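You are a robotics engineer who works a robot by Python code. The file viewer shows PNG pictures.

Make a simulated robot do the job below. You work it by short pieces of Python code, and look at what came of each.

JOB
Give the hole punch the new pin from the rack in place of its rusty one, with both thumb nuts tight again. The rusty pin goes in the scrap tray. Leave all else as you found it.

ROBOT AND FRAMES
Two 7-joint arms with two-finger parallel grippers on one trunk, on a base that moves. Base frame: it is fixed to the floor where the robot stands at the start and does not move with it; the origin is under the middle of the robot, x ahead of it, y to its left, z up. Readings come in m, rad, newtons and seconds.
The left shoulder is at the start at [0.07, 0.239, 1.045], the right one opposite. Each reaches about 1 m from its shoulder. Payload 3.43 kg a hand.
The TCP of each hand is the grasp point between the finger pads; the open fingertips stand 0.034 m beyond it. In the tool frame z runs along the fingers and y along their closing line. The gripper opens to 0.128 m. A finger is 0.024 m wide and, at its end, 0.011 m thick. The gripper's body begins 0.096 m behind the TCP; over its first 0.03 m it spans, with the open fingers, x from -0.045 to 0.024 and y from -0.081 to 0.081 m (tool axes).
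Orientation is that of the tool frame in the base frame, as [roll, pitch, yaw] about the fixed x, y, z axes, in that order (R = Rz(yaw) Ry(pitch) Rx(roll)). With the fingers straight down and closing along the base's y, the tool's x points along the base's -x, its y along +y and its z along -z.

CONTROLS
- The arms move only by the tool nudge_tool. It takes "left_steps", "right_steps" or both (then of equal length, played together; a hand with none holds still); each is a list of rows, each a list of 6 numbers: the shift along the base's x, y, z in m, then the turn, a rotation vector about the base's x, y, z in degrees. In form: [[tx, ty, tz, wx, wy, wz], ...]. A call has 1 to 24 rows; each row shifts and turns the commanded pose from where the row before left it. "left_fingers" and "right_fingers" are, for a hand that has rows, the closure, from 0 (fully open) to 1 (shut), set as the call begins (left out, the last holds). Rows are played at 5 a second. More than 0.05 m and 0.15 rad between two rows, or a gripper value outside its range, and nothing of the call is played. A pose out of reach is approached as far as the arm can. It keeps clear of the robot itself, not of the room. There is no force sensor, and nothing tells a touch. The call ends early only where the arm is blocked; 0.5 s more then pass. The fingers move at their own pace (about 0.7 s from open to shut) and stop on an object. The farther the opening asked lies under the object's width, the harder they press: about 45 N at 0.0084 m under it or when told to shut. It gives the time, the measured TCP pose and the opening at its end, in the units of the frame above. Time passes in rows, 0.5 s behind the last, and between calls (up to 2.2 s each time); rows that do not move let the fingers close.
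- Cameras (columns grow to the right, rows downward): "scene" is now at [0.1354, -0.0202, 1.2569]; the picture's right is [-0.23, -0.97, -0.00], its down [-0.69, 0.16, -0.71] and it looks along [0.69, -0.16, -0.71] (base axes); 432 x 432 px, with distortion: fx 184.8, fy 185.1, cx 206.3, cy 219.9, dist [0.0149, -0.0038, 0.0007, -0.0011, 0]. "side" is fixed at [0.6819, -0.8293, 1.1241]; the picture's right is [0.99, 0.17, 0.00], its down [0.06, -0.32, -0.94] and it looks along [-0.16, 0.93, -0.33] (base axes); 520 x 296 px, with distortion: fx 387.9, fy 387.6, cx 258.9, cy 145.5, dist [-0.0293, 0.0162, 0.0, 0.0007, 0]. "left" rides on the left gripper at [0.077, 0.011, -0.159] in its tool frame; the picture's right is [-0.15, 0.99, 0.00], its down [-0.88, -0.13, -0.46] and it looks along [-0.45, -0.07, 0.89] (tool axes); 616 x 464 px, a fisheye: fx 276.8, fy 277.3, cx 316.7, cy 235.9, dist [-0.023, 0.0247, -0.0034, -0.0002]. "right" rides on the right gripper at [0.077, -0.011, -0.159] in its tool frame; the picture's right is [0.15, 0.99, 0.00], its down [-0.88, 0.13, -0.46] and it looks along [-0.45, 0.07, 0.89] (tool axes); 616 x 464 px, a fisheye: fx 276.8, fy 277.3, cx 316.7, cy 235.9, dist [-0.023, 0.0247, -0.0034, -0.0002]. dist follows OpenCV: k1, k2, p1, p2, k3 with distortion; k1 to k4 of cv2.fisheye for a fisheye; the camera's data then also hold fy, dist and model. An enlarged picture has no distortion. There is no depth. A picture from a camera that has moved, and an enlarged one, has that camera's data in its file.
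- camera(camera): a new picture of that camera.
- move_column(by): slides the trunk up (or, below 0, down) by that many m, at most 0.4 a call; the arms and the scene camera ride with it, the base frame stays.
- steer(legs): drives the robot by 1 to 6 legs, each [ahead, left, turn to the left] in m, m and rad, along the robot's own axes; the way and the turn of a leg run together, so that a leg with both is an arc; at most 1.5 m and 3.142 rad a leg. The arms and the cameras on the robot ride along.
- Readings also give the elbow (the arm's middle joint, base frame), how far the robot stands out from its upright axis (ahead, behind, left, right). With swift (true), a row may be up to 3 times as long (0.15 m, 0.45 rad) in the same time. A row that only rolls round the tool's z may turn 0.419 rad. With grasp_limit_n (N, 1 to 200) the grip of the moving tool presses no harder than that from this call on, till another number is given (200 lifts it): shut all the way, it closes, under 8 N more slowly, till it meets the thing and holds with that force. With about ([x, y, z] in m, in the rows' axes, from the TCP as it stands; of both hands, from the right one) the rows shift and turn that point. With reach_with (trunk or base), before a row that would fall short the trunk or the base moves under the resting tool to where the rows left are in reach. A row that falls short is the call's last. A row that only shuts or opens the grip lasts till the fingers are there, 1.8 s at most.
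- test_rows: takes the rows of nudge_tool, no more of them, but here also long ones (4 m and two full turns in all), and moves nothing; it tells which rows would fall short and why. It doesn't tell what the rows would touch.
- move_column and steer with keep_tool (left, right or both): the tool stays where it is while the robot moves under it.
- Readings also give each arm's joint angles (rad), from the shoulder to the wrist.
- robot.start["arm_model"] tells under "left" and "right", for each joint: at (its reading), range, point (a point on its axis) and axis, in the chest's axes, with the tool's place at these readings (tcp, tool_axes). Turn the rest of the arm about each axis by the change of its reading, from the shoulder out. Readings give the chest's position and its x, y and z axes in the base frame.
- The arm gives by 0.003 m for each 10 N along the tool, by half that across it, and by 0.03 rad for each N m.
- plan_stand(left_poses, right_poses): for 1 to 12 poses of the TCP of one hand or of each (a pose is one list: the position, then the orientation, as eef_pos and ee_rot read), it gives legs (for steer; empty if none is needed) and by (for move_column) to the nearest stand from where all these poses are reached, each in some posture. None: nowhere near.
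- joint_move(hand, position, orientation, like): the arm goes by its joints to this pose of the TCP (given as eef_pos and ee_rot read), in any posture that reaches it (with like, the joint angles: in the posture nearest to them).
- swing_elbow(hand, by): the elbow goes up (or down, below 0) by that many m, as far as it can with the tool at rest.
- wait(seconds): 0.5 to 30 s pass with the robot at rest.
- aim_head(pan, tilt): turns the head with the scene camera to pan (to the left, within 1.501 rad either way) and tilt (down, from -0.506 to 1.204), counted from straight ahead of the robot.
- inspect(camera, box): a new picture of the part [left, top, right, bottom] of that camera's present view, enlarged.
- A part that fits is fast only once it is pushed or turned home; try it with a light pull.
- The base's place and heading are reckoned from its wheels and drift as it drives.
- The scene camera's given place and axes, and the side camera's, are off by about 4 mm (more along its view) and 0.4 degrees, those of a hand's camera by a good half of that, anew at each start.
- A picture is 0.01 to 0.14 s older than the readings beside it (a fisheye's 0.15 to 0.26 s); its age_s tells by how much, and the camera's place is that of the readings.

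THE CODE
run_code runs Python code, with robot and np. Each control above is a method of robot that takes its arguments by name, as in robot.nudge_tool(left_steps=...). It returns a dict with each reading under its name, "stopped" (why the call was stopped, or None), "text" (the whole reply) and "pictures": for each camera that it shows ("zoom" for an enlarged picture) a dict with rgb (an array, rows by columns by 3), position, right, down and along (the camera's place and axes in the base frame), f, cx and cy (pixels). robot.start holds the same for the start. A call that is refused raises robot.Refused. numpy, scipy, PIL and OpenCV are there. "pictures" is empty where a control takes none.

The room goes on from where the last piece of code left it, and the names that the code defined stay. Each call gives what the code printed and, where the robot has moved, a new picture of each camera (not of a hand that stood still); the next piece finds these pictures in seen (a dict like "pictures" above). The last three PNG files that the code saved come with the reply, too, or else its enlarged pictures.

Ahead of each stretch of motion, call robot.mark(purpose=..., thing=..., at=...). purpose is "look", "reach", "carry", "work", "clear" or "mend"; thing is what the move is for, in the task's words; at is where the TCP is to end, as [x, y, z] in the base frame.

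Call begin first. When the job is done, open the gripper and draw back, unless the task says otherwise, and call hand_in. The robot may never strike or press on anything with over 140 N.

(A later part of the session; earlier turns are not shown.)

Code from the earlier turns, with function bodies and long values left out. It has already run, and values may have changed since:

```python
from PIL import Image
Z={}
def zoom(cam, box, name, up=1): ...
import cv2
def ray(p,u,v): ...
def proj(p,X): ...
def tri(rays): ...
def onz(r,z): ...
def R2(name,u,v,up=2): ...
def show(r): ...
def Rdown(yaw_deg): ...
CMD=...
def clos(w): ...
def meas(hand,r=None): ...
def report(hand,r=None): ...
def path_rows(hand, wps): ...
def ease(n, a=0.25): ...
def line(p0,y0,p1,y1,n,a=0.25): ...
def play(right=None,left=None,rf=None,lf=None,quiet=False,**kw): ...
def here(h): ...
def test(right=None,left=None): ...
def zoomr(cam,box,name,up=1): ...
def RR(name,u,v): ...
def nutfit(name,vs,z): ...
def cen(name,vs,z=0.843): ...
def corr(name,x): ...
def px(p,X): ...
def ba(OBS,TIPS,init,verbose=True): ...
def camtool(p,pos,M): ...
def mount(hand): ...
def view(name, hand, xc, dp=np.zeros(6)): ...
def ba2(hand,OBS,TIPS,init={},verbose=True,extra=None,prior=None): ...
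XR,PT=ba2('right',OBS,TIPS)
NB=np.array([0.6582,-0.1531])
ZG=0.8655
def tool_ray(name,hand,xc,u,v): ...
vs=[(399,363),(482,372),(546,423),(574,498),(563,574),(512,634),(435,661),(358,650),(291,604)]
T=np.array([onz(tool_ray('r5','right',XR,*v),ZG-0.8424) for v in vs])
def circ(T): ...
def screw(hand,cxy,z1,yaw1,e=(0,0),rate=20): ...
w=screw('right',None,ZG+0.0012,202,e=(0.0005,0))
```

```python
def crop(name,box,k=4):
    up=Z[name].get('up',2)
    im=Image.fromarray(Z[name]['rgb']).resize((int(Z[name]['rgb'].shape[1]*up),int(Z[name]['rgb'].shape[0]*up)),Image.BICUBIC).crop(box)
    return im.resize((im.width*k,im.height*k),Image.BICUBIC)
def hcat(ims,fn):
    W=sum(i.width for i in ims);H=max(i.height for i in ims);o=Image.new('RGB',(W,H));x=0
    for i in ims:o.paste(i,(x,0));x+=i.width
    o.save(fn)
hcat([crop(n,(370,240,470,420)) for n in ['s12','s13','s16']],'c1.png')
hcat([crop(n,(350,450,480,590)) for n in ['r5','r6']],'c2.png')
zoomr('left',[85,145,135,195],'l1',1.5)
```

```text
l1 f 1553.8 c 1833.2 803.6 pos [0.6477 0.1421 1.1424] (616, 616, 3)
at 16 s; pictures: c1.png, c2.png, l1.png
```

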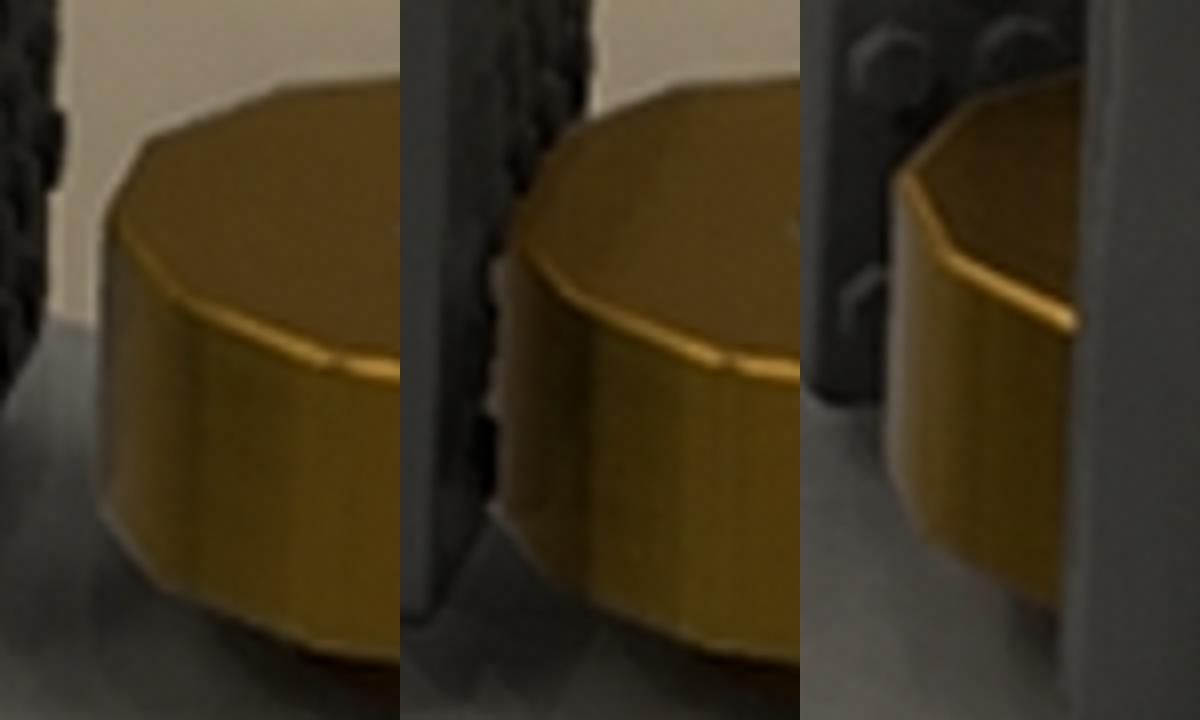

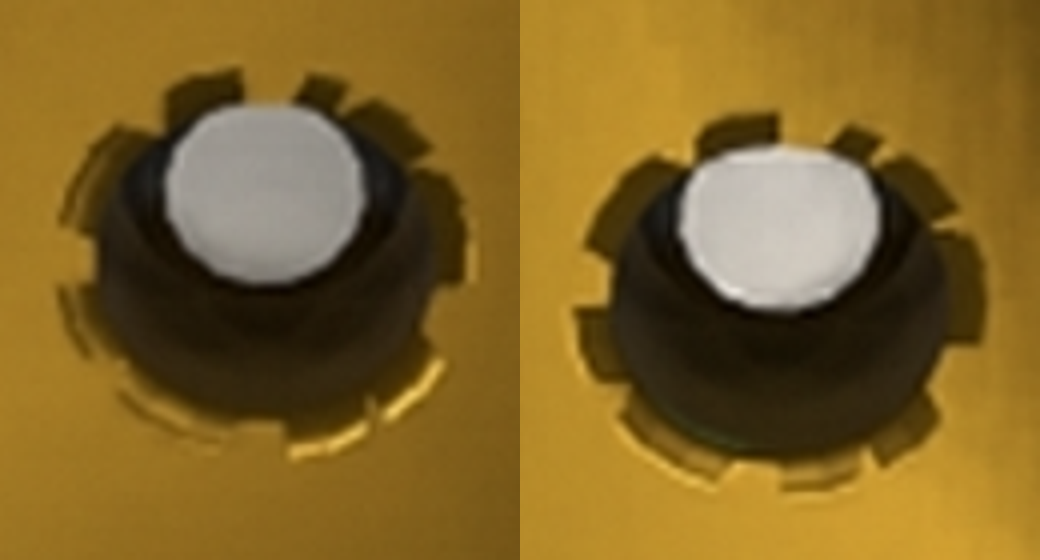

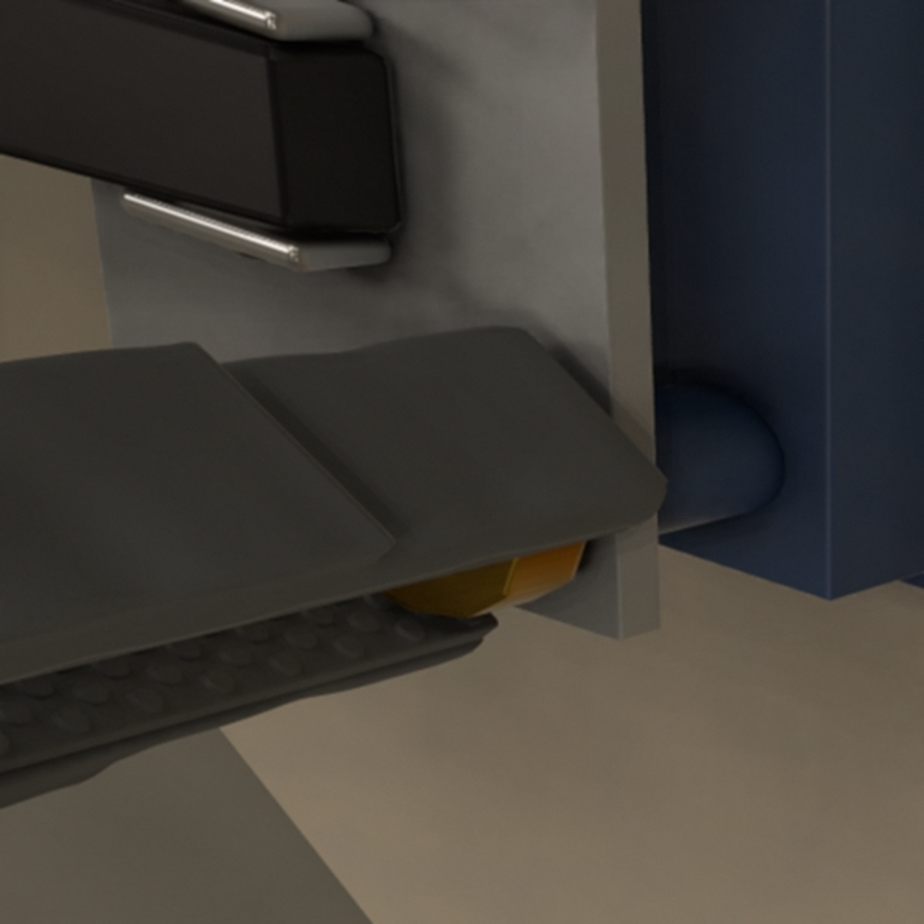

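```python
w=screw('right',None,ZG+0.0027,225,e=(0.0002,0),rate=8)
r=play(right=w)
zoomr('side',[285,150,335,190],'s17',2)
hcat([crop(n,(330,230,480,450),3) for n in ['s16','s17']],'c1.png')
```

```text
t=17.0 right p=[ 0.6584 -0.1527  0.8665] cmd=[ 0.6587 -0.1533  0.8682] yaw=225.0 dp(mm)=[-0.3  0.6 -1.7] dr(deg)=[-0.02  0.06 -0.05] open=0.023 q=[1.604, 0.524, -1.47, 1.569, -1.546, 1.686, -2.88] stopped=None
s17 f 2859.4 c -117.1 -33.4 pos [ 0.6819 -0.8293  1.1241] (295, 520, 3)
at 17 s; pictures: scene, right, side, s17.png, c1.png
```

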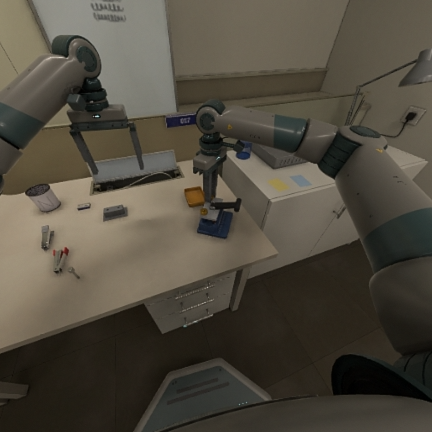

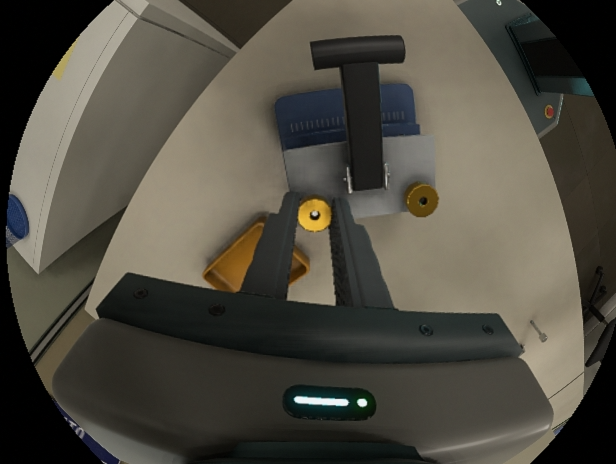

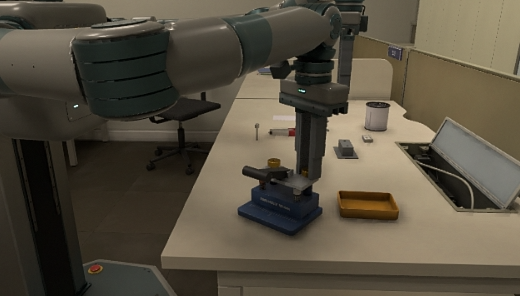

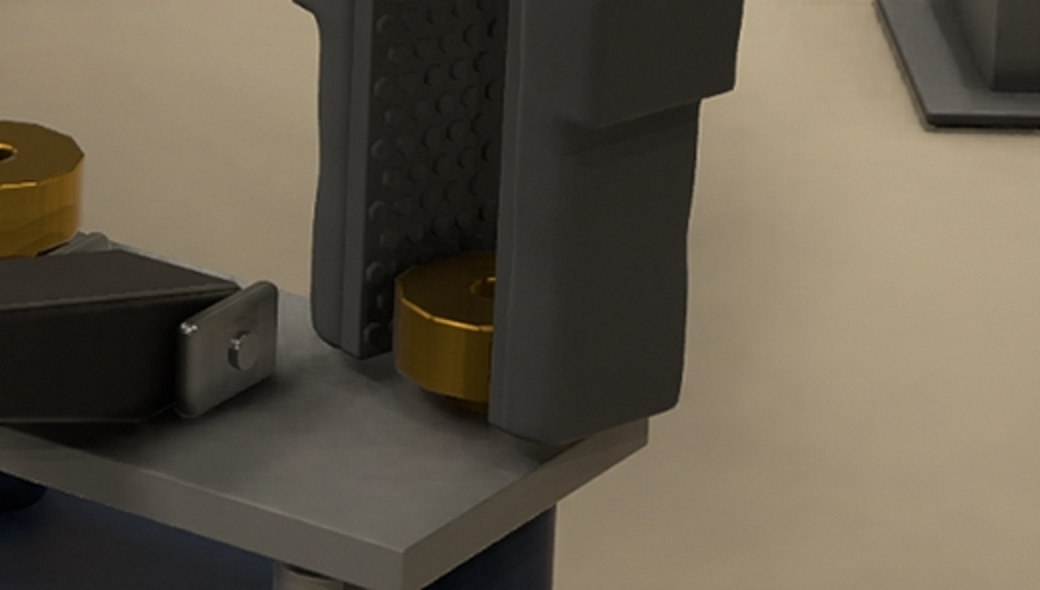

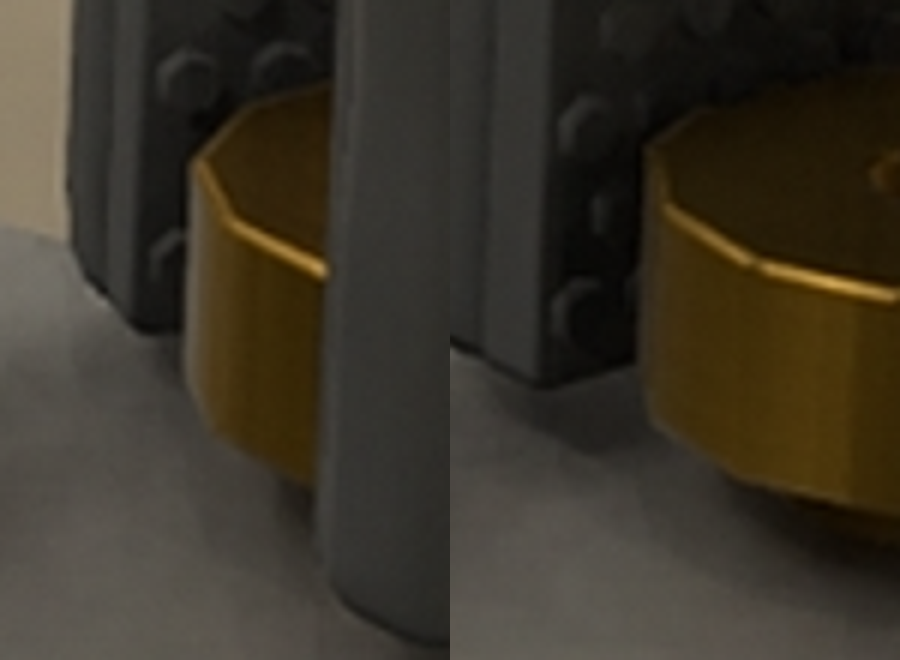

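```python
def rewind(cxy,zend,yaw1,lift=0.013,hand='right',rate=24.5):
    p0,y0=here(hand); n=int(np.ceil(abs(yaw1-y0)/rate/0.87))
    ts=ease(n,0.13); out=[(p0.copy(),y0)]
    ztop=zend+lift
    for i,t in enumerate(ts):
        xy=p0[:2]+(np.array(cxy)-p0[:2])*t
        z=p0[2]+(ztop-p0[2])*min(1,(i+1)/3)
        if i==n-1: z=zend+lift*0.75
        out.append((np.array([*xy,z]),y0+(yaw1-y0)*t))
    out+= [(np.array([*cxy,zend+lift*0.3]),yaw1),(np.array([*cxy,zend]),yaw1)]
    return out
NB=np.array([0.6581,-0.1531])
w=rewind(NB,ZG+0.001,-108); print(len(w),np.abs(path_rows('right',w)).max(0))
r=play(right=w,rf=clos(0.031),swift=True)
r=play(right=[here('right')],rf=1.0)
zoomr('right',[270,160,370,260],'r7',1.5)
w=screw('right',None,ZG+0.002,225,e=(0.0002,0),rate=21)
for k,dz in ((-2,0.0006),(-1,0.0016)): w[k][0][2]+=dz
print(len(w))
r=play(right=w,swift=True)
zoomr('side',[285,150,335,190],'s18',2)
zoomr('right',[270,160,370,260],'r8',1.5)
```

```text
19 [ 0.      0.      0.0059  0.      0.     22.929 ]
t=21.4 right p=[ 0.6594 -0.1523  0.8683] cmd=[ 0.6581 -0.1531  0.8665] yaw=-108.0 dp(mm)=[1.3 0.8 1.8] dr(deg)=[ 0.01  0.03 -0.  ] open=0.0311 q=[1.681, 0.524, -1.59, 1.564, -1.482, 1.604, 2.927] stopped=None
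t=22.0 right p=[ 0.6592 -0.152   0.8681] cmd=[ 0.6581 -0.1531  0.8665] yaw=-108.0 dp(mm)=[1.1 1.1 1.6] dr(deg)=[0.01 0.03 0.11] open=0.0245 q=[1.679, 0.524, -1.59, 1.564, -1.48, 1.604, 2.925] stopped=None
r7 f 1641.4 c 287.0 469.2 pos [ 0.6452 -0.2275  1.0281] (616, 616, 3)
19
t=26.5 right p=[ 0.6584 -0.1516  0.8699] cmd=[ 0.6582 -0.1531  0.8691] yaw=225.0 dp(mm)=[0.2 1.5 0.8] dr(deg)=[-0.11 -0.1  -0.16] open=0.0245 q=[1.592, 0.524, -1.47, 1.571, -1.56, 1.679, -2.876] stopped=None
s18 f 2859.4 c -117.1 -33.4 pos [ 0.6819 -0.8293  1.1241] (295, 520, 3)
r8 f 1641.4 c 287.0 469.2 pos [ 0.6117 -0.214   1.0285] (616, 616, 3)
at 26 s; pictures: scene, side, r7.png, s18.png, r8.png
```

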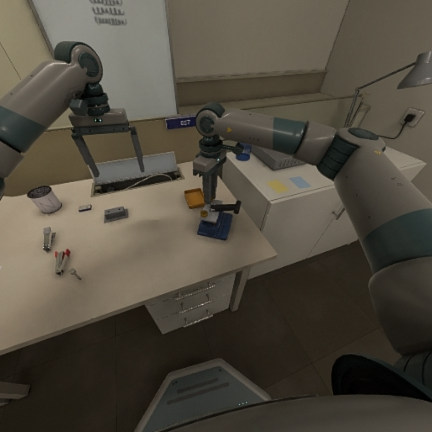

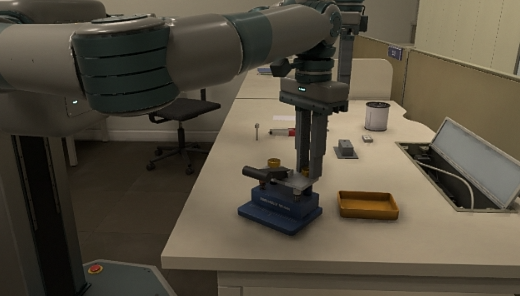

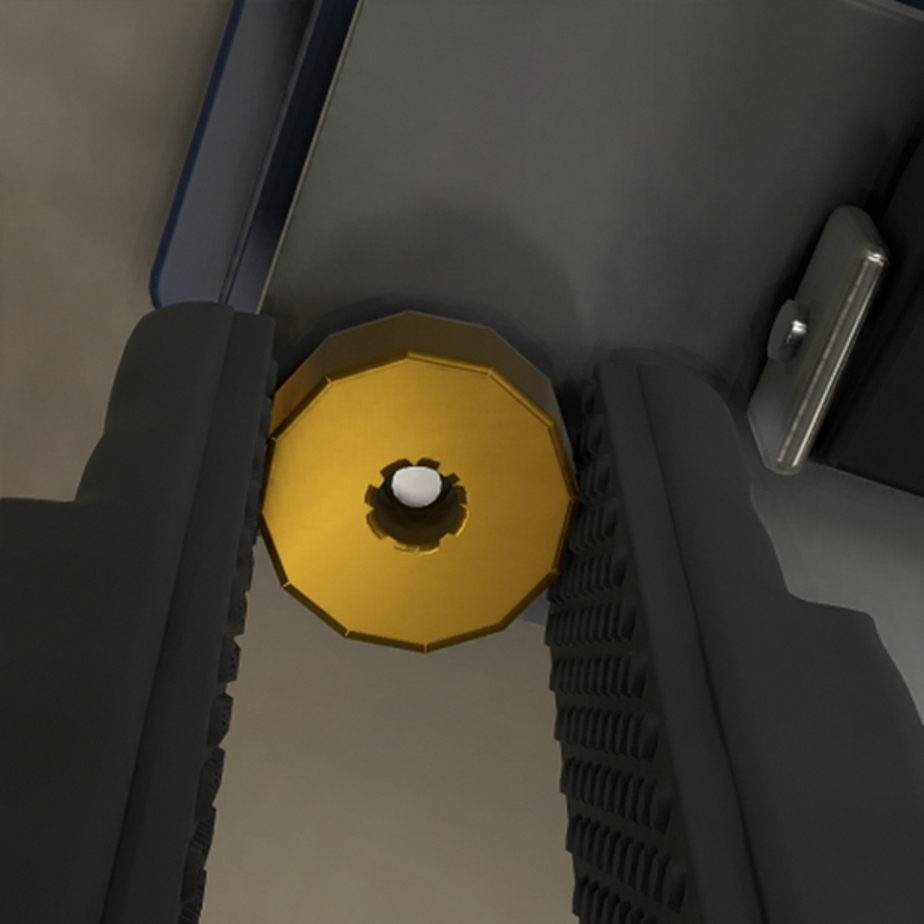

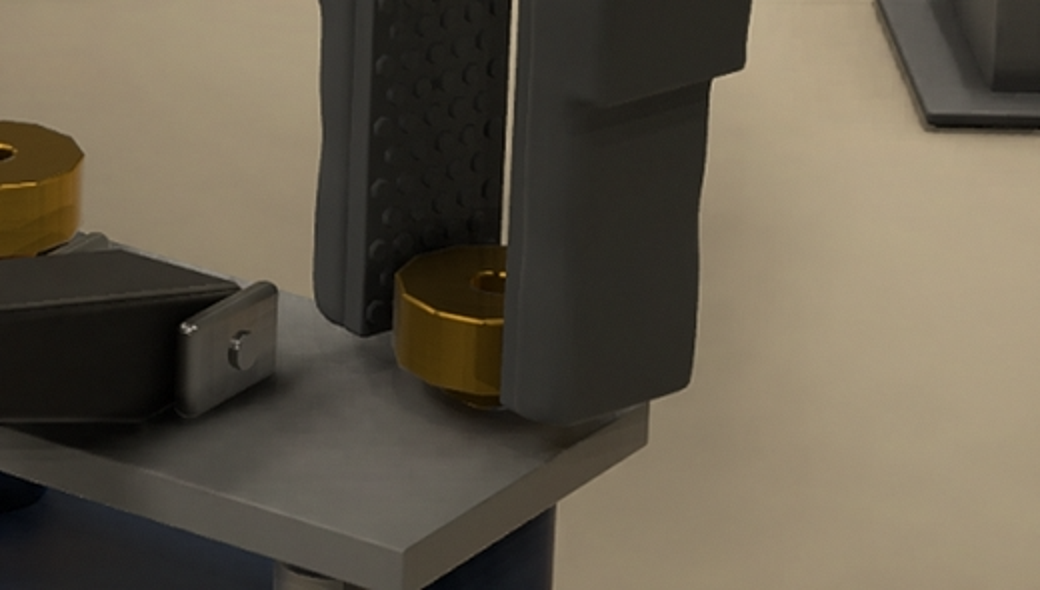

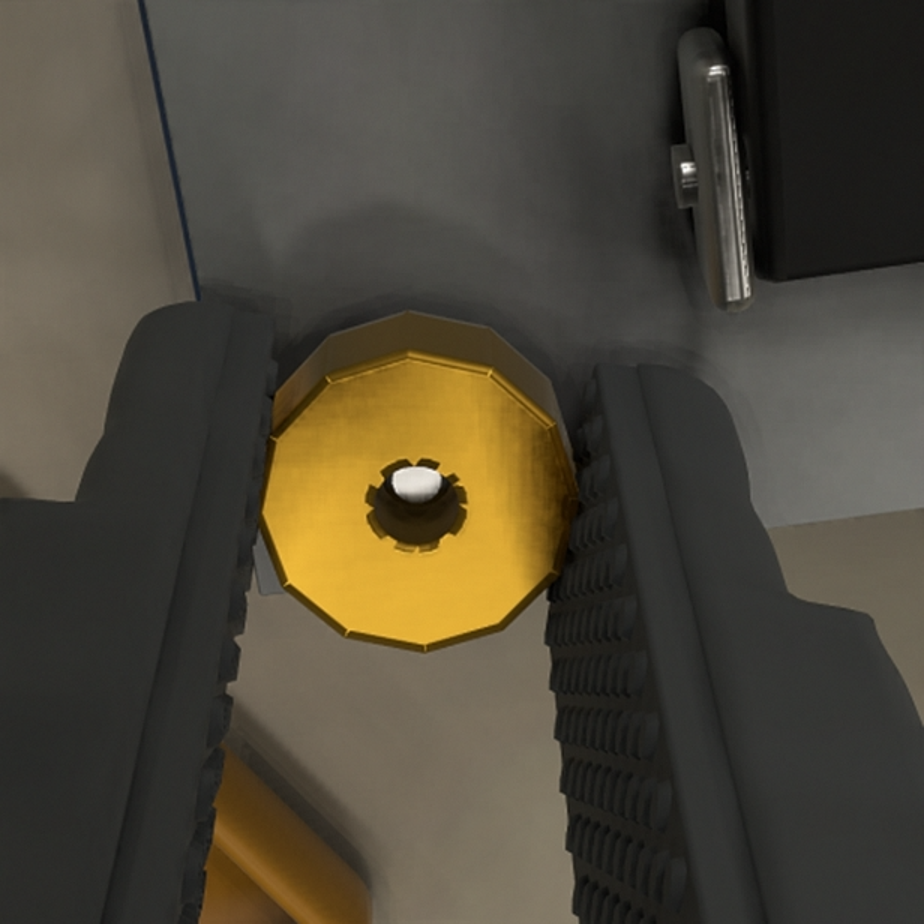

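```python
print(r['text'])
w=rewind(NB,ZG+0.0019-0.0015,-108,lift=0.014)
r=play(right=w,rf=clos(0.031),swift=True)
zoomr('side',[285,150,335,190],'s19',2)
zoomr('right',[270,160,370,260],'r9',1.5)
print(r['text'])
```

```text
time: 26.5
left_eef_pos: [0.723, 0.1319, 0.9821]
left_ee_rot: [3.14, -0.001, -3.141]
left_opening: 0.1281
left_joint angles: [1.593, 0.302, -1.108, 1.173, 1.396, -2.009, 0.838]
left_elbow: [0.4854, 0.3379, 1.0843]
right_eef_pos: [0.6584, -0.1516, 0.8699]
right_ee_rot: [-3.139, 0.0, -2.359]
right_opening: 0.0245
right_joint angles: [1.592, 0.524, -1.47, 1.571, -1.56, 1.679, -2.876]
right_elbow: [0.4561, -0.4245, 1.0698]
right joints allow a turn about the tool's z of: [5.934, 0.0]
trunk travel left (down, up): [-0.531, 0.409]
robot x, y, heading: [-0.0005, -0.0008, -0.001]
stands out: [0.781, 0.299, 0.426, 0.501]
chest position: [0.0058, -0.0005, 1.0592]
chest axes: [[1.0, 0.0, -0.0059], [0.0, 1.0, 0.0003], [0.0059, -0.0003, 1.0]]
head pan, tilt: [-0.23, 0.78]
t=31.2 right p=[ 0.6596 -0.1525  0.8666] cmd=[ 0.6581 -0.1531  0.8659] yaw=-108.0 dp(mm)=[1.5 0.6 0.7] dr(deg)=[ 0.17 -0.21 -0.  ] open=0.0305 q=[1.651, 0.527, -1.557, 1.571, -1.506, 1.62, 2.932] stopped=None
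s19 f 2859.4 c -117.1 -33.4 pos [ 0.6819 -0.8293  1.1241] (295, 520, 3)
r9 f 1641.4 c 287.0 469.2 pos [ 0.6436 -0.2277  1.0282] (616, 616, 3)
time: 31.2
left_eef_pos: [0.7228, 0.1319, 0.9823]
left_ee_rot: [3.14, -0.001, -3.141]
left_opening: 0.1281
left_joint angles: [1.602, 0.298, -1.108, 1.166, 1.398, -2.014, 0.834]
left_elbow: [0.4884, 0.3376, 1.0802]
right_eef_pos: [0.6596, -0.1525, 0.8666]
right_ee_rot: [-3.139, 0.004, -1.885]
right_opening: 0.0305
right_joint angles: [1.651, 0.527, -1.557, 1.571, -1.506, 1.62, 2.932]
right_elbow: [0.4557, -0.4266, 1.0862]
right joints allow a turn about the tool's z of: [0.0, -5.934]
trunk travel left (down, up): [-0.54, 0.4]
robot x, y, heading: [-0.0004, -0.0008, -0.001]
stands out: [0.781, 0.299, 0.425, 0.499]
chest position: [0.005, 0.0005, 1.0541]
chest axes: [[1.0, 0.0001, -0.0053], [-0.0001, 1.0, 0.0003], [0.0053, -0.0003, 1.0]]
head pan, tilt: [-0.23, 0.78]
at 31 s; pictures: scene, right, side, s19.png, r9.png
```

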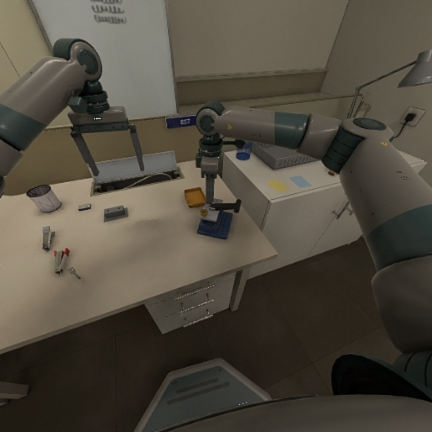

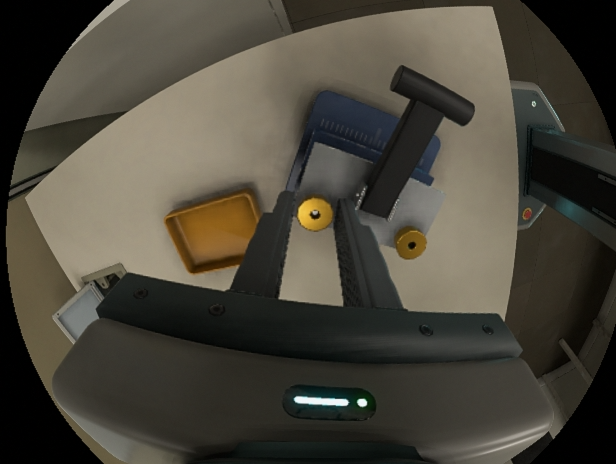

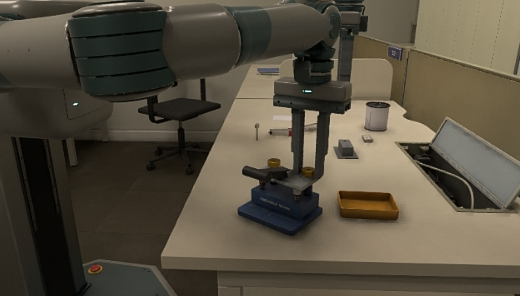

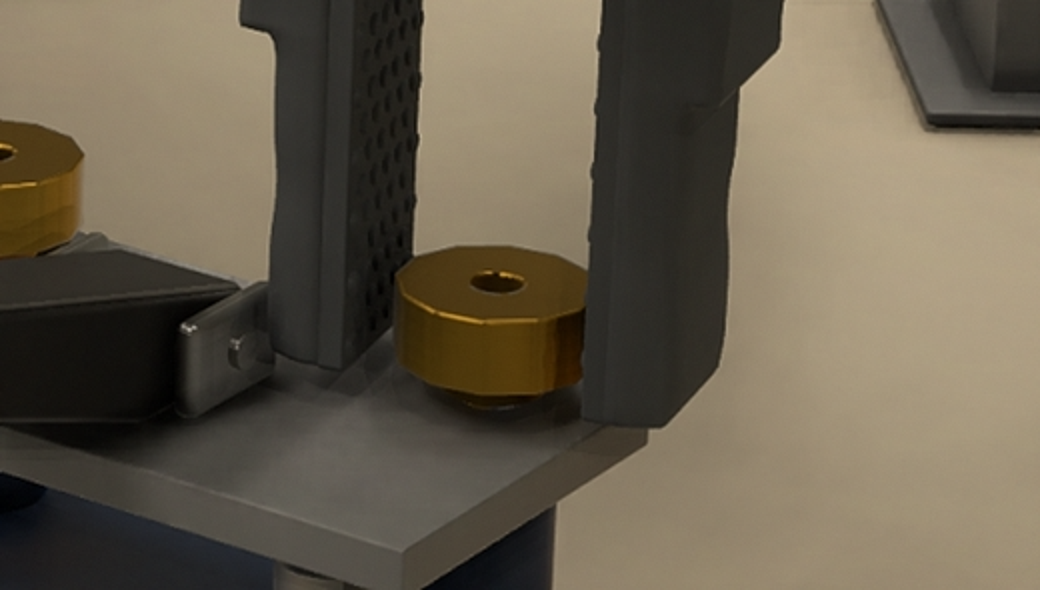

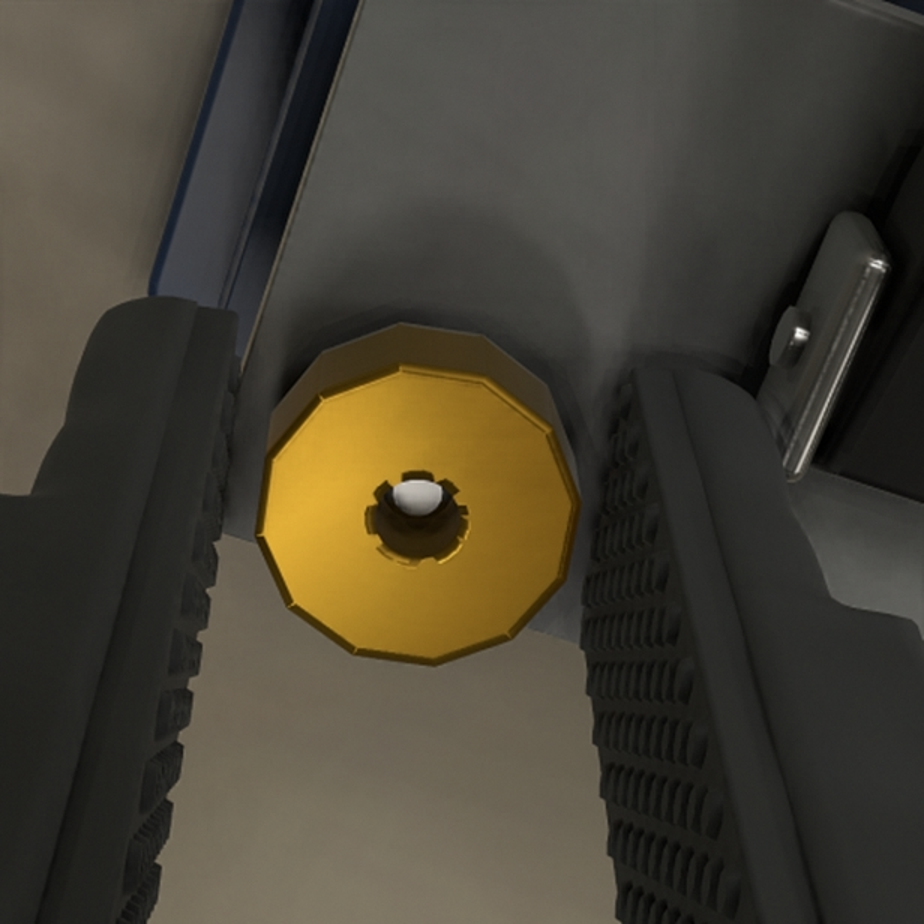

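```python
def unstroke(pull=0.0012,yaw1=225):
    z=CMD['right']['p'][2]; y0=CMD['right']['yaw']
    w=screw('right',None,z+0.001*(yaw1-y0)/360,yaw1,e=(0.0002,0),rate=21)
    for k,f in ((-2,0.4),(-1,1.0)): w[k][0][2]+=pull*f
    return play(right=w,swift=True)
r=play(right=[here('right')],rf=1.0)
r=unstroke()
zoomr('side',[285,150,335,190],'s20',2)
zoomr('right',[270,160,370,260],'r10',1.5)
```

```text
t=31.7 right p=[ 0.6598 -0.1526  0.8667] cmd=[ 0.6581 -0.1531  0.8659] yaw=-108.0 dp(mm)=[1.7 0.5 0.8] dr(deg)=[ 0.17 -0.21 -0.  ] open=0.024 q=[1.651, 0.527, -1.557, 1.571, -1.508, 1.62, 2.932] stopped=None
t=36.1 right p=[ 0.6584 -0.1518  0.8681] cmd=[ 0.6582 -0.1531  0.868 ] yaw=225.0 dp(mm)=[0.2 1.3 0.1] dr(deg)=[ 0.1  -0.06 -0.39] open=0.0232 q=[1.587, 0.525, -1.461, 1.574, -1.564, 1.684, -2.869] stopped=None
s20 f 2859.4 c -117.1 -33.4 pos [ 0.6819 -0.8293  1.1241] (295, 520, 3)
r10 f 1641.4 c 287.0 469.2 pos [ 0.612  -0.2144  1.0273] (616, 616, 3)
at 36 s; pictures: scene, right, side, s20.png, r10.png
```

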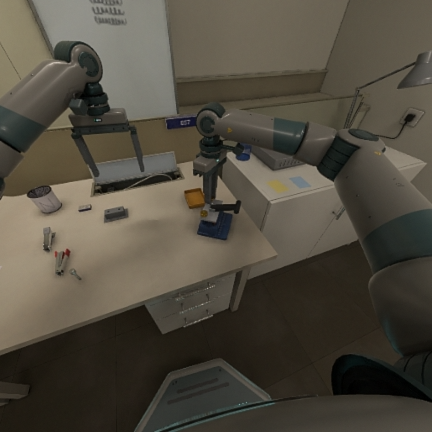

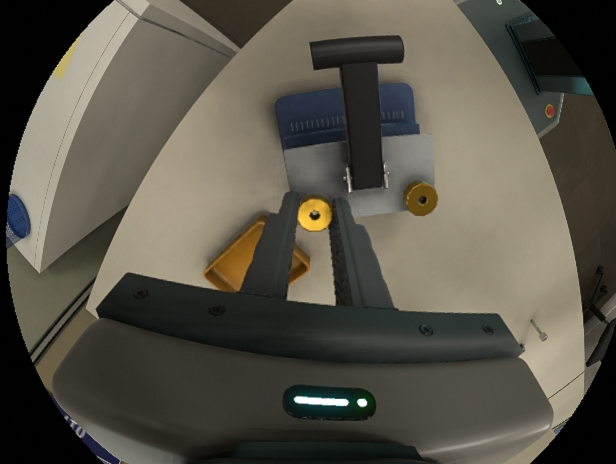

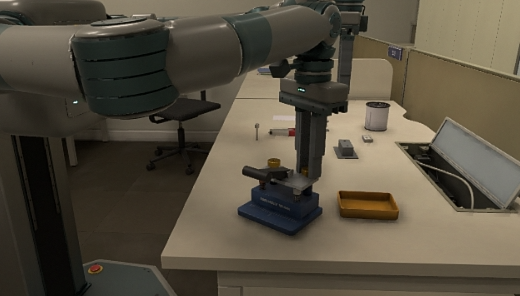

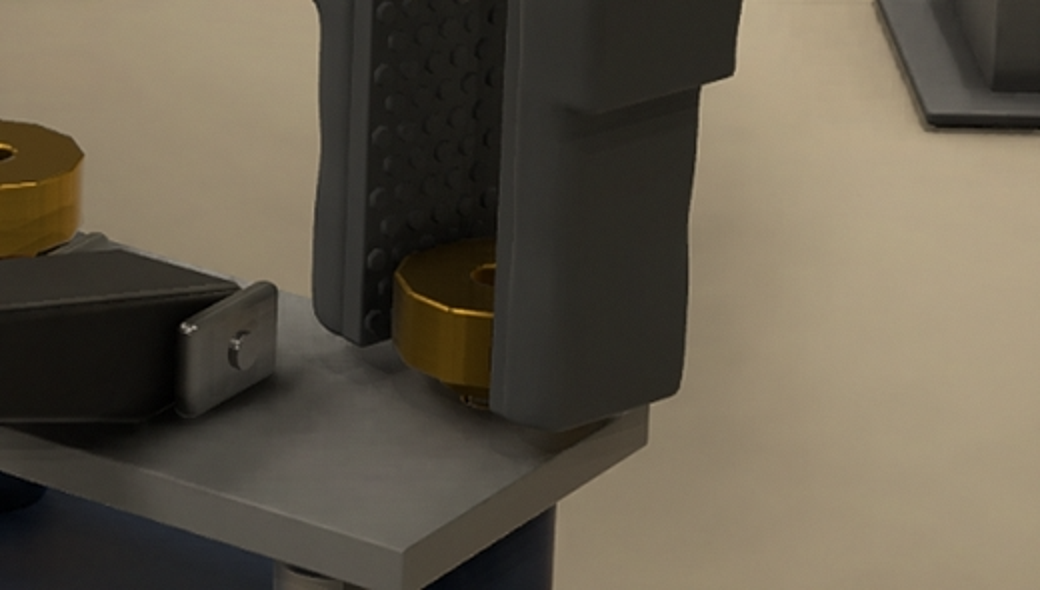

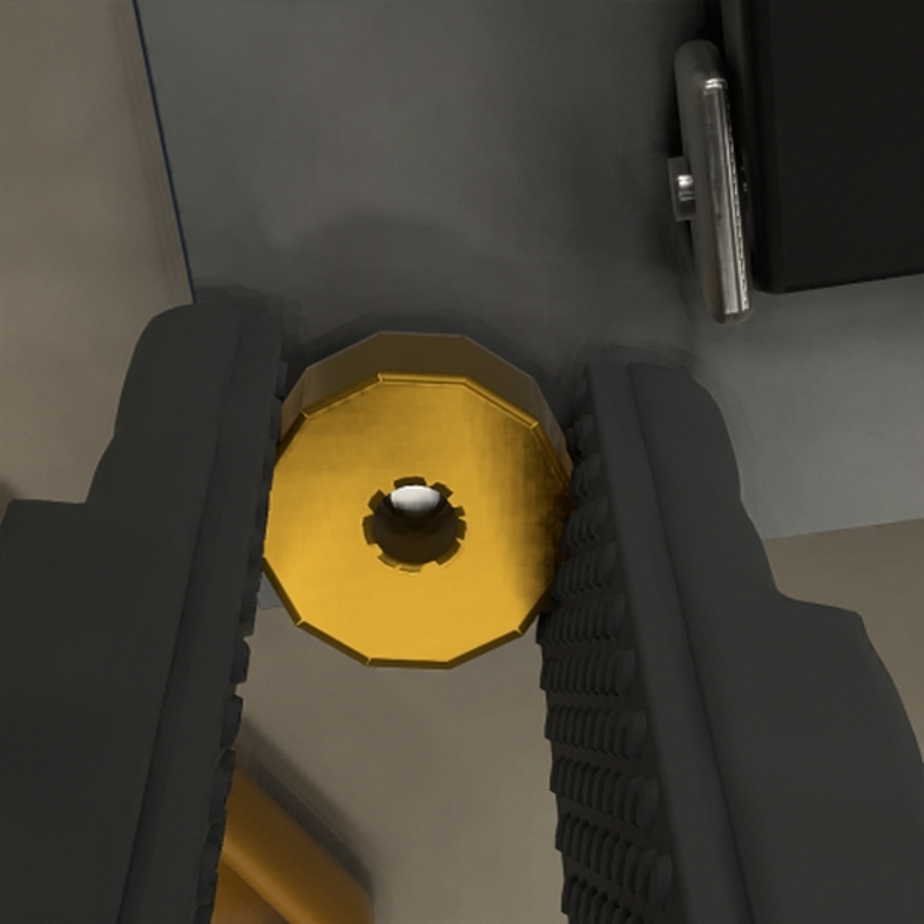

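```python
def goldtop(name,cols,rows):
    im=Z[name]['rgb'].astype(float)
    sat=(im[...,0]-im[...,2])/(im[...,0]+im[...,2]+1)
    prof=sat[rows[0]:rows[1],cols[0]:cols[1]].mean(1)
    i=np.argmax(prof>0.35)
    return 2*(rows[0]+i-(prof[i]-0.35)/(prof[i]-prof[i-1]))
for n in ['s12','s13','s14','s17','s18','s19','s20']: print(n,round(goldtop(n,(232,244),(60,200)),1))
```

```text
s12 258.8
s13 258.5
s14 258.3
s17 251.6
s18 244.8
s19 246.0
s20 236.0
at 36 s; pictures: none, as the robot has not moved
```

```python
p,y=here('right')
r=play(right=[(p+[0,0,0.0007],y),(p+[0,0,0.0015],y)])
zoomr('side',[285,150,335,190],'s21',2)
print(goldtop('s21',(232,244),(60,200)))
```

```text
t=36.6 right p=[ 0.6584 -0.1518  0.8681] cmd=[ 0.6582 -0.1531  0.8695] yaw=225.0 dp(mm)=[ 0.2  1.3 -1.4] dr(deg)=[ 0.02 -0.06 -0.33] open=0.0232 q=[1.587, 0.525, -1.461, 1.573, -1.562, 1.684, -2.871] stopped=None
s21 f 2859.4 c -117.1 -33.4 pos [ 0.6819 -0.8293  1.1241] (295, 520, 3)
235.63282781272076
at 37 s; pictures: scene, side, s21.png
```

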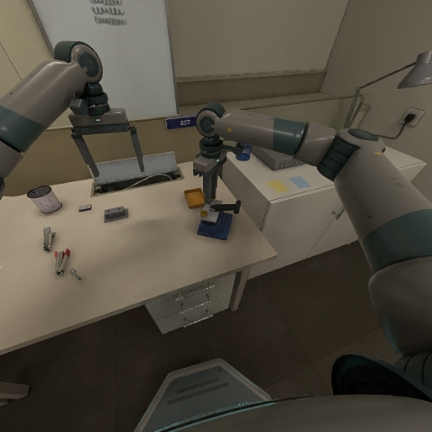

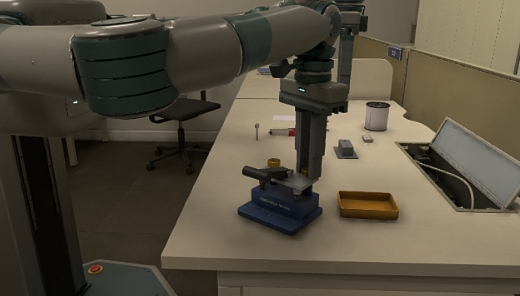

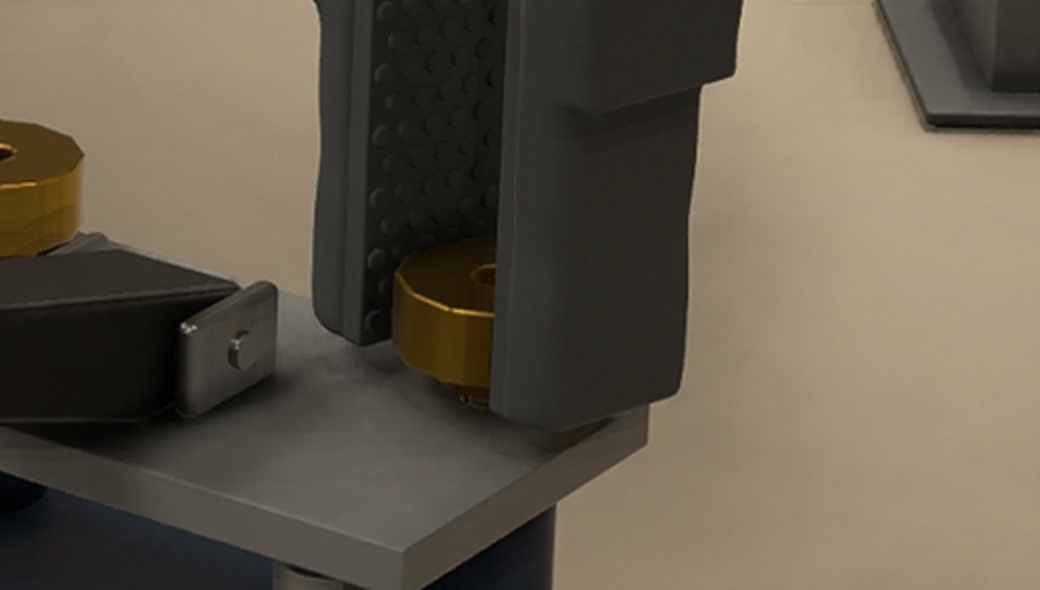

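```python
from scipy import ndimage as ndi
def goldmask(name):
    im=cv2.GaussianBlur(Z[name]['rgb'].astype(np.float32),(0,0),1.0)
    return ((im[...,0]-im[...,2])/(im[...,0]+im[...,2]+8)>0.4)
def holecen(name,guess=(416,515),rad=70):
    up=Z[name]['up']; m=~goldmask(name); g=np.array(guess)/up
    lab,n=ndi.label(m); yy,xx=np.mgrid[:m.shape[0],:m.shape[1]]
    near=(xx-g[0])**2+(yy-g[1])**2<(rad/up)**2
    best=None
    for i in np.unique(lab[near]):
        if i==0: continue
        a=(lab==i)
        if a.sum()>6000: continue
        if best is None or a.sum()>best.sum(): best=a
    if best is None: return None
    pts=np.c_[xx[best],yy[best]].astype(np.float32); (cx,cy),rr=cv2.minEnclosingCircle(pts)
    return np.round([(cx+0.5)*up-0.5,(cy+0.5)*up-0.5,rr*up],1)
for n in ['r5','r6','r7','r8','r9','r10']: print(n,holecen(n))
w=rewind(NB,ZG+0.0029-0.0015,-108,lift=0.013)
r=play(right=w,rf=clos(0.031),swift=True)
zoomr('right',[270,160,370,260],'r11',1.5); print(holecen('r11'))
r=play(right=[here('right')],rf=1.0)
r=unstroke(pull=0.002)
zoomr('side',[285,150,335,190],'s22',2); print(goldtop('s22',(232,244),(60,200)))
zoomr('right',[270,160,370,260],'r12',1.5); print(holecen('r12'))
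```

```text
r5 [416.  513.2  40.7]
r6 [409.9 518.4  38.5]
r7 [416.6 503.1  40.3]
r8 [416.5 484.   30.8]
r9 [413.5 509.5  38.6]
r10 [409.8 514.8  37.9]
t=41.1 right p=[ 0.6578 -0.1541  0.8706] cmd=[ 0.6581 -0.1531  0.8669] yaw=-108.0 dp(mm)=[-0.3 -1.   3.7] dr(deg)=[ 0.21 -0.1  -0.  ] open=0.0309 q=[1.644, 0.529, -1.538, 1.569, -1.511, 1.635, 2.929] stopped=None
r11 f 1641.4 c 287.0 469.2 pos [ 0.645  -0.2288  1.0297] (616, 616, 3)
[418.8 495.2  33.1]
t=42.1 right p=[ 0.6575 -0.1531  0.8685] cmd=[ 0.6581 -0.1531  0.8669] yaw=-108.0 dp(mm)=[-0.6  0.   1.6] dr(deg)=[ 0.23 -0.04 -0.  ] open=0.0246 q=[1.641, 0.527, -1.538, 1.567, -1.511, 1.634, 2.927] stopped=None
t=46.5 right p=[ 0.6576 -0.1527  0.8709] cmd=[ 0.6582 -0.1531  0.8698] yaw=225.0 dp(mm)=[-0.6  0.4  1.1] dr(deg)=[ 0.11  0.19 -0.39] open=0.0246 q=[1.585, 0.522, -1.45, 1.567, -1.562, 1.696, -2.873] stopped=None
s22 f 2859.4 c -117.1 -33.4 pos [ 0.6819 -0.8293  1.1241] (295, 520, 3)
231.0186595423565
r12 f 1641.4 c 287.0 469.2 pos [ 0.6116 -0.2145  1.0286] (616, 616, 3)
[413.5 496.8  26.4]
at 47 s; pictures: scene, side, r11.png, s22.png, r12.png
```

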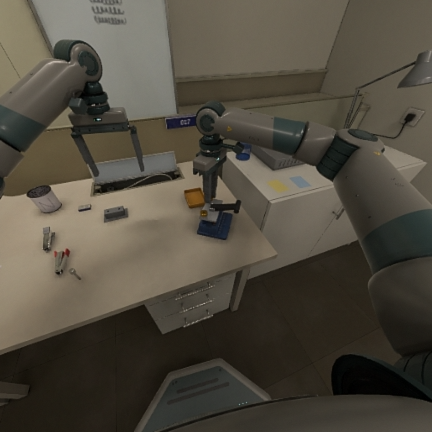

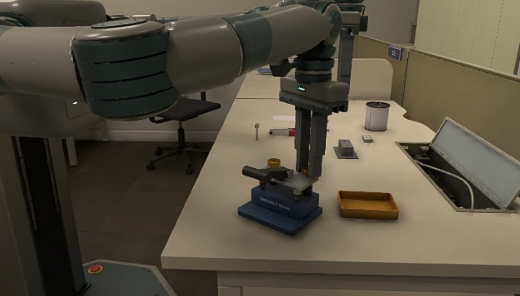

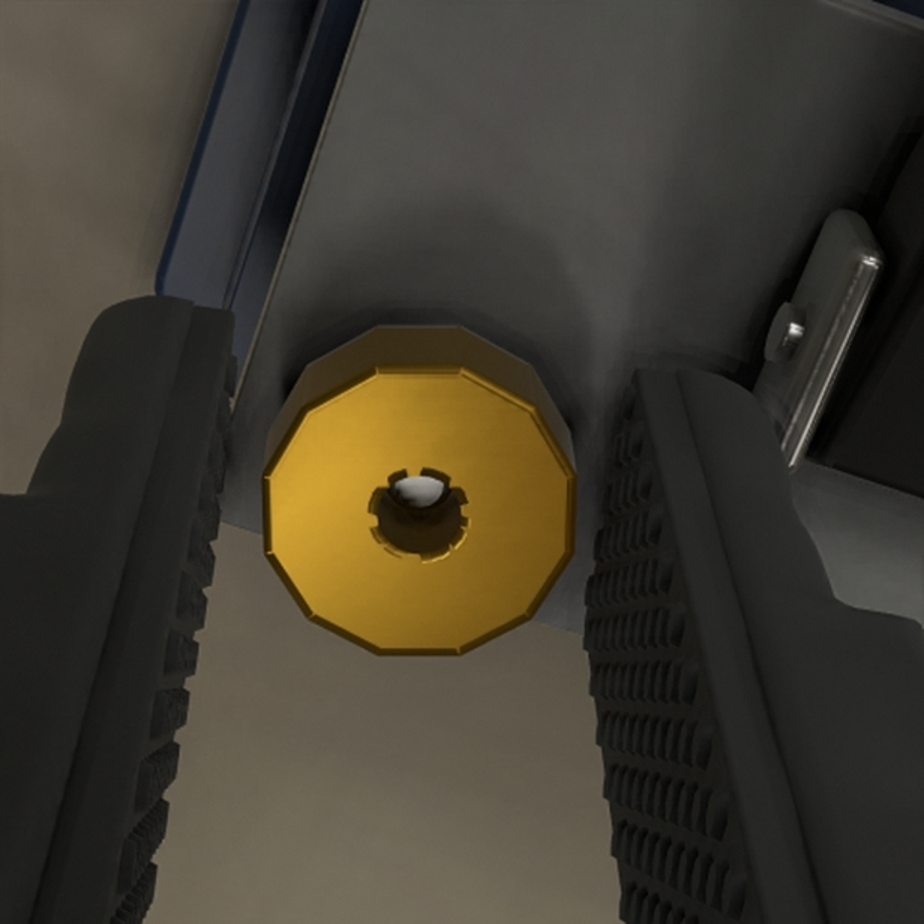

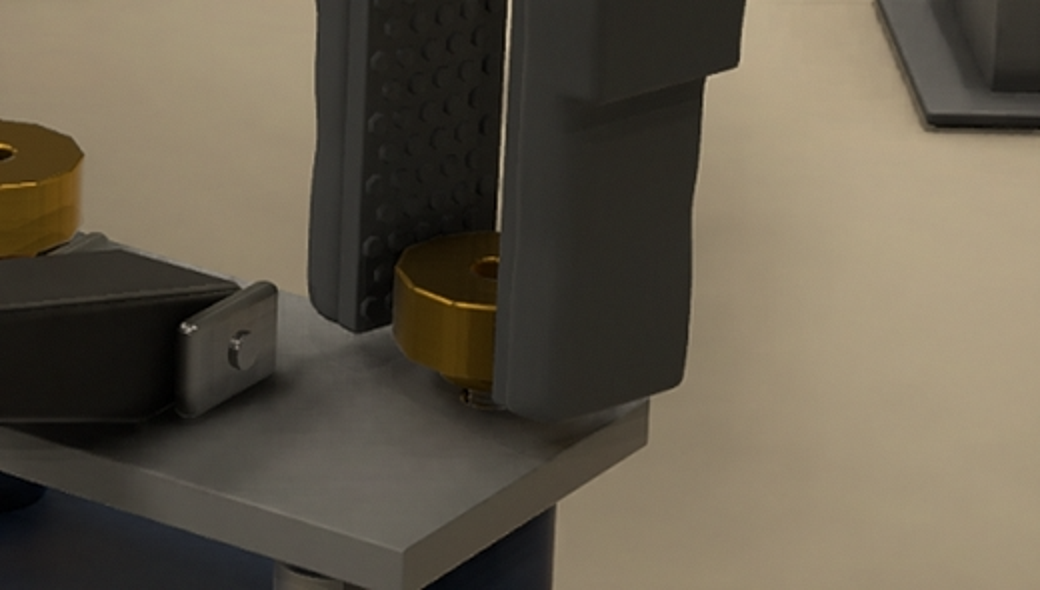

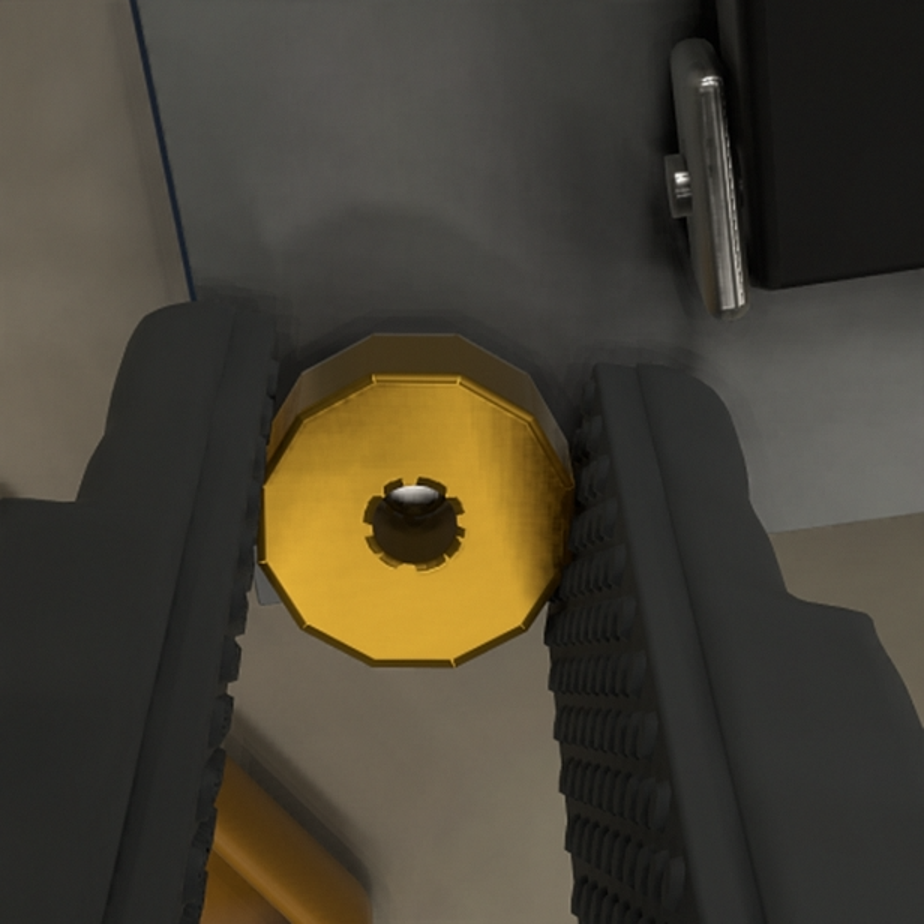

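```python
def rewind(cxy,zend,yaw1,zclear=0.880,hand='right',n=16):
    p0,y0=here(hand)
    ts=ease(n,0.13); out=[(p0.copy(),y0)]
    ztop=max(zend,zclear)
    for i,t in enumerate(ts):
        xy=p0[:2]+(np.array(cxy)-p0[:2])*t
        z=p0[2]+(ztop-p0[2])*min(1,(i+1)/3)
        if i==n-1: z=zend+(ztop-zend)*0.5
        out.append((np.array([*xy,z]),y0+(yaw1-y0)*t))
    if ztop>zend+1e-4: out+= [(np.array([*cxy,zend]),yaw1)]
    return out
def unstroke(pull=0.0012,yaw1=225):
    z=CMD['right']['p'][2]; y0=CMD['right']['yaw']
    w=screw('right',None,z+0.001*(yaw1-y0)/360,yaw1,e=(0.0,0),rate=24)
    for k,f in ((-2,0.4),(-1,1.0)): w[k][0][2]+=pull*f
    return play(right=w,swift=True)
rise=0.0038; top=231.0; k=0
turnsB=3.65
for k in range(4):
    w=rewind(NB,ZG+rise-0.001,-108)
    r=play(right=w,rf=clos(0.031),swift=True)
    r=play(right=[here('right')],rf=1.0,quiet=True)
    r=unstroke(pull=0.0022); turnsB+=333/360
    zoomr('side',[285,150,335,190],f'sB{k}',2); t=goldtop(f'sB{k}',(232,244),(60,200))
    d=(top-t)/7.3; top=t; rise+=d/1000
    print('stroke',k,'rose mm',round(d,2),'total',round(rise*1000,2),'turns',round(turnsB,2))
    if r['stopped'] or d>1.6 or d<0.4: break
zoomr('right',[270,160,370,260],'r13',1.5)
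```

```text
t=50.9 right p=[ 0.6577 -0.1535  0.8726] cmd=[ 0.6581 -0.1531  0.8683] yaw=-108.0 dp(mm)=[-0.4 -0.4  4.3] dr(deg)=[ 0.08  0.07 -0.4 ] open=0.0315 q=[1.67, 0.529, -1.574, 1.569, -1.489, 1.614, 2.932] stopped=None
t=55.4 right p=[ 0.6576 -0.153   0.8729] cmd=[ 0.6581 -0.1531  0.8714] yaw=225.0 dp(mm)=[-0.5  0.1  1.5] dr(deg)=[-0.02  0.31 -0.05] open=0.0244 q=[1.597, 0.524, -1.464, 1.566, -1.55, 1.689, -2.883] stopped=None
sB0 f 2859.4 c -117.1 -33.4 pos [ 0.6819 -0.8293  1.1241] (295, 520, 3)
stroke 0 rose mm 1.78 total 5.58 turns 4.58
r13 f 1641.4 c 287.0 469.2 pos [ 0.6117 -0.2158  1.0326] (616, 616, 3)
at 55 s; pictures: scene, right, side, sB0.png, r13.png
```

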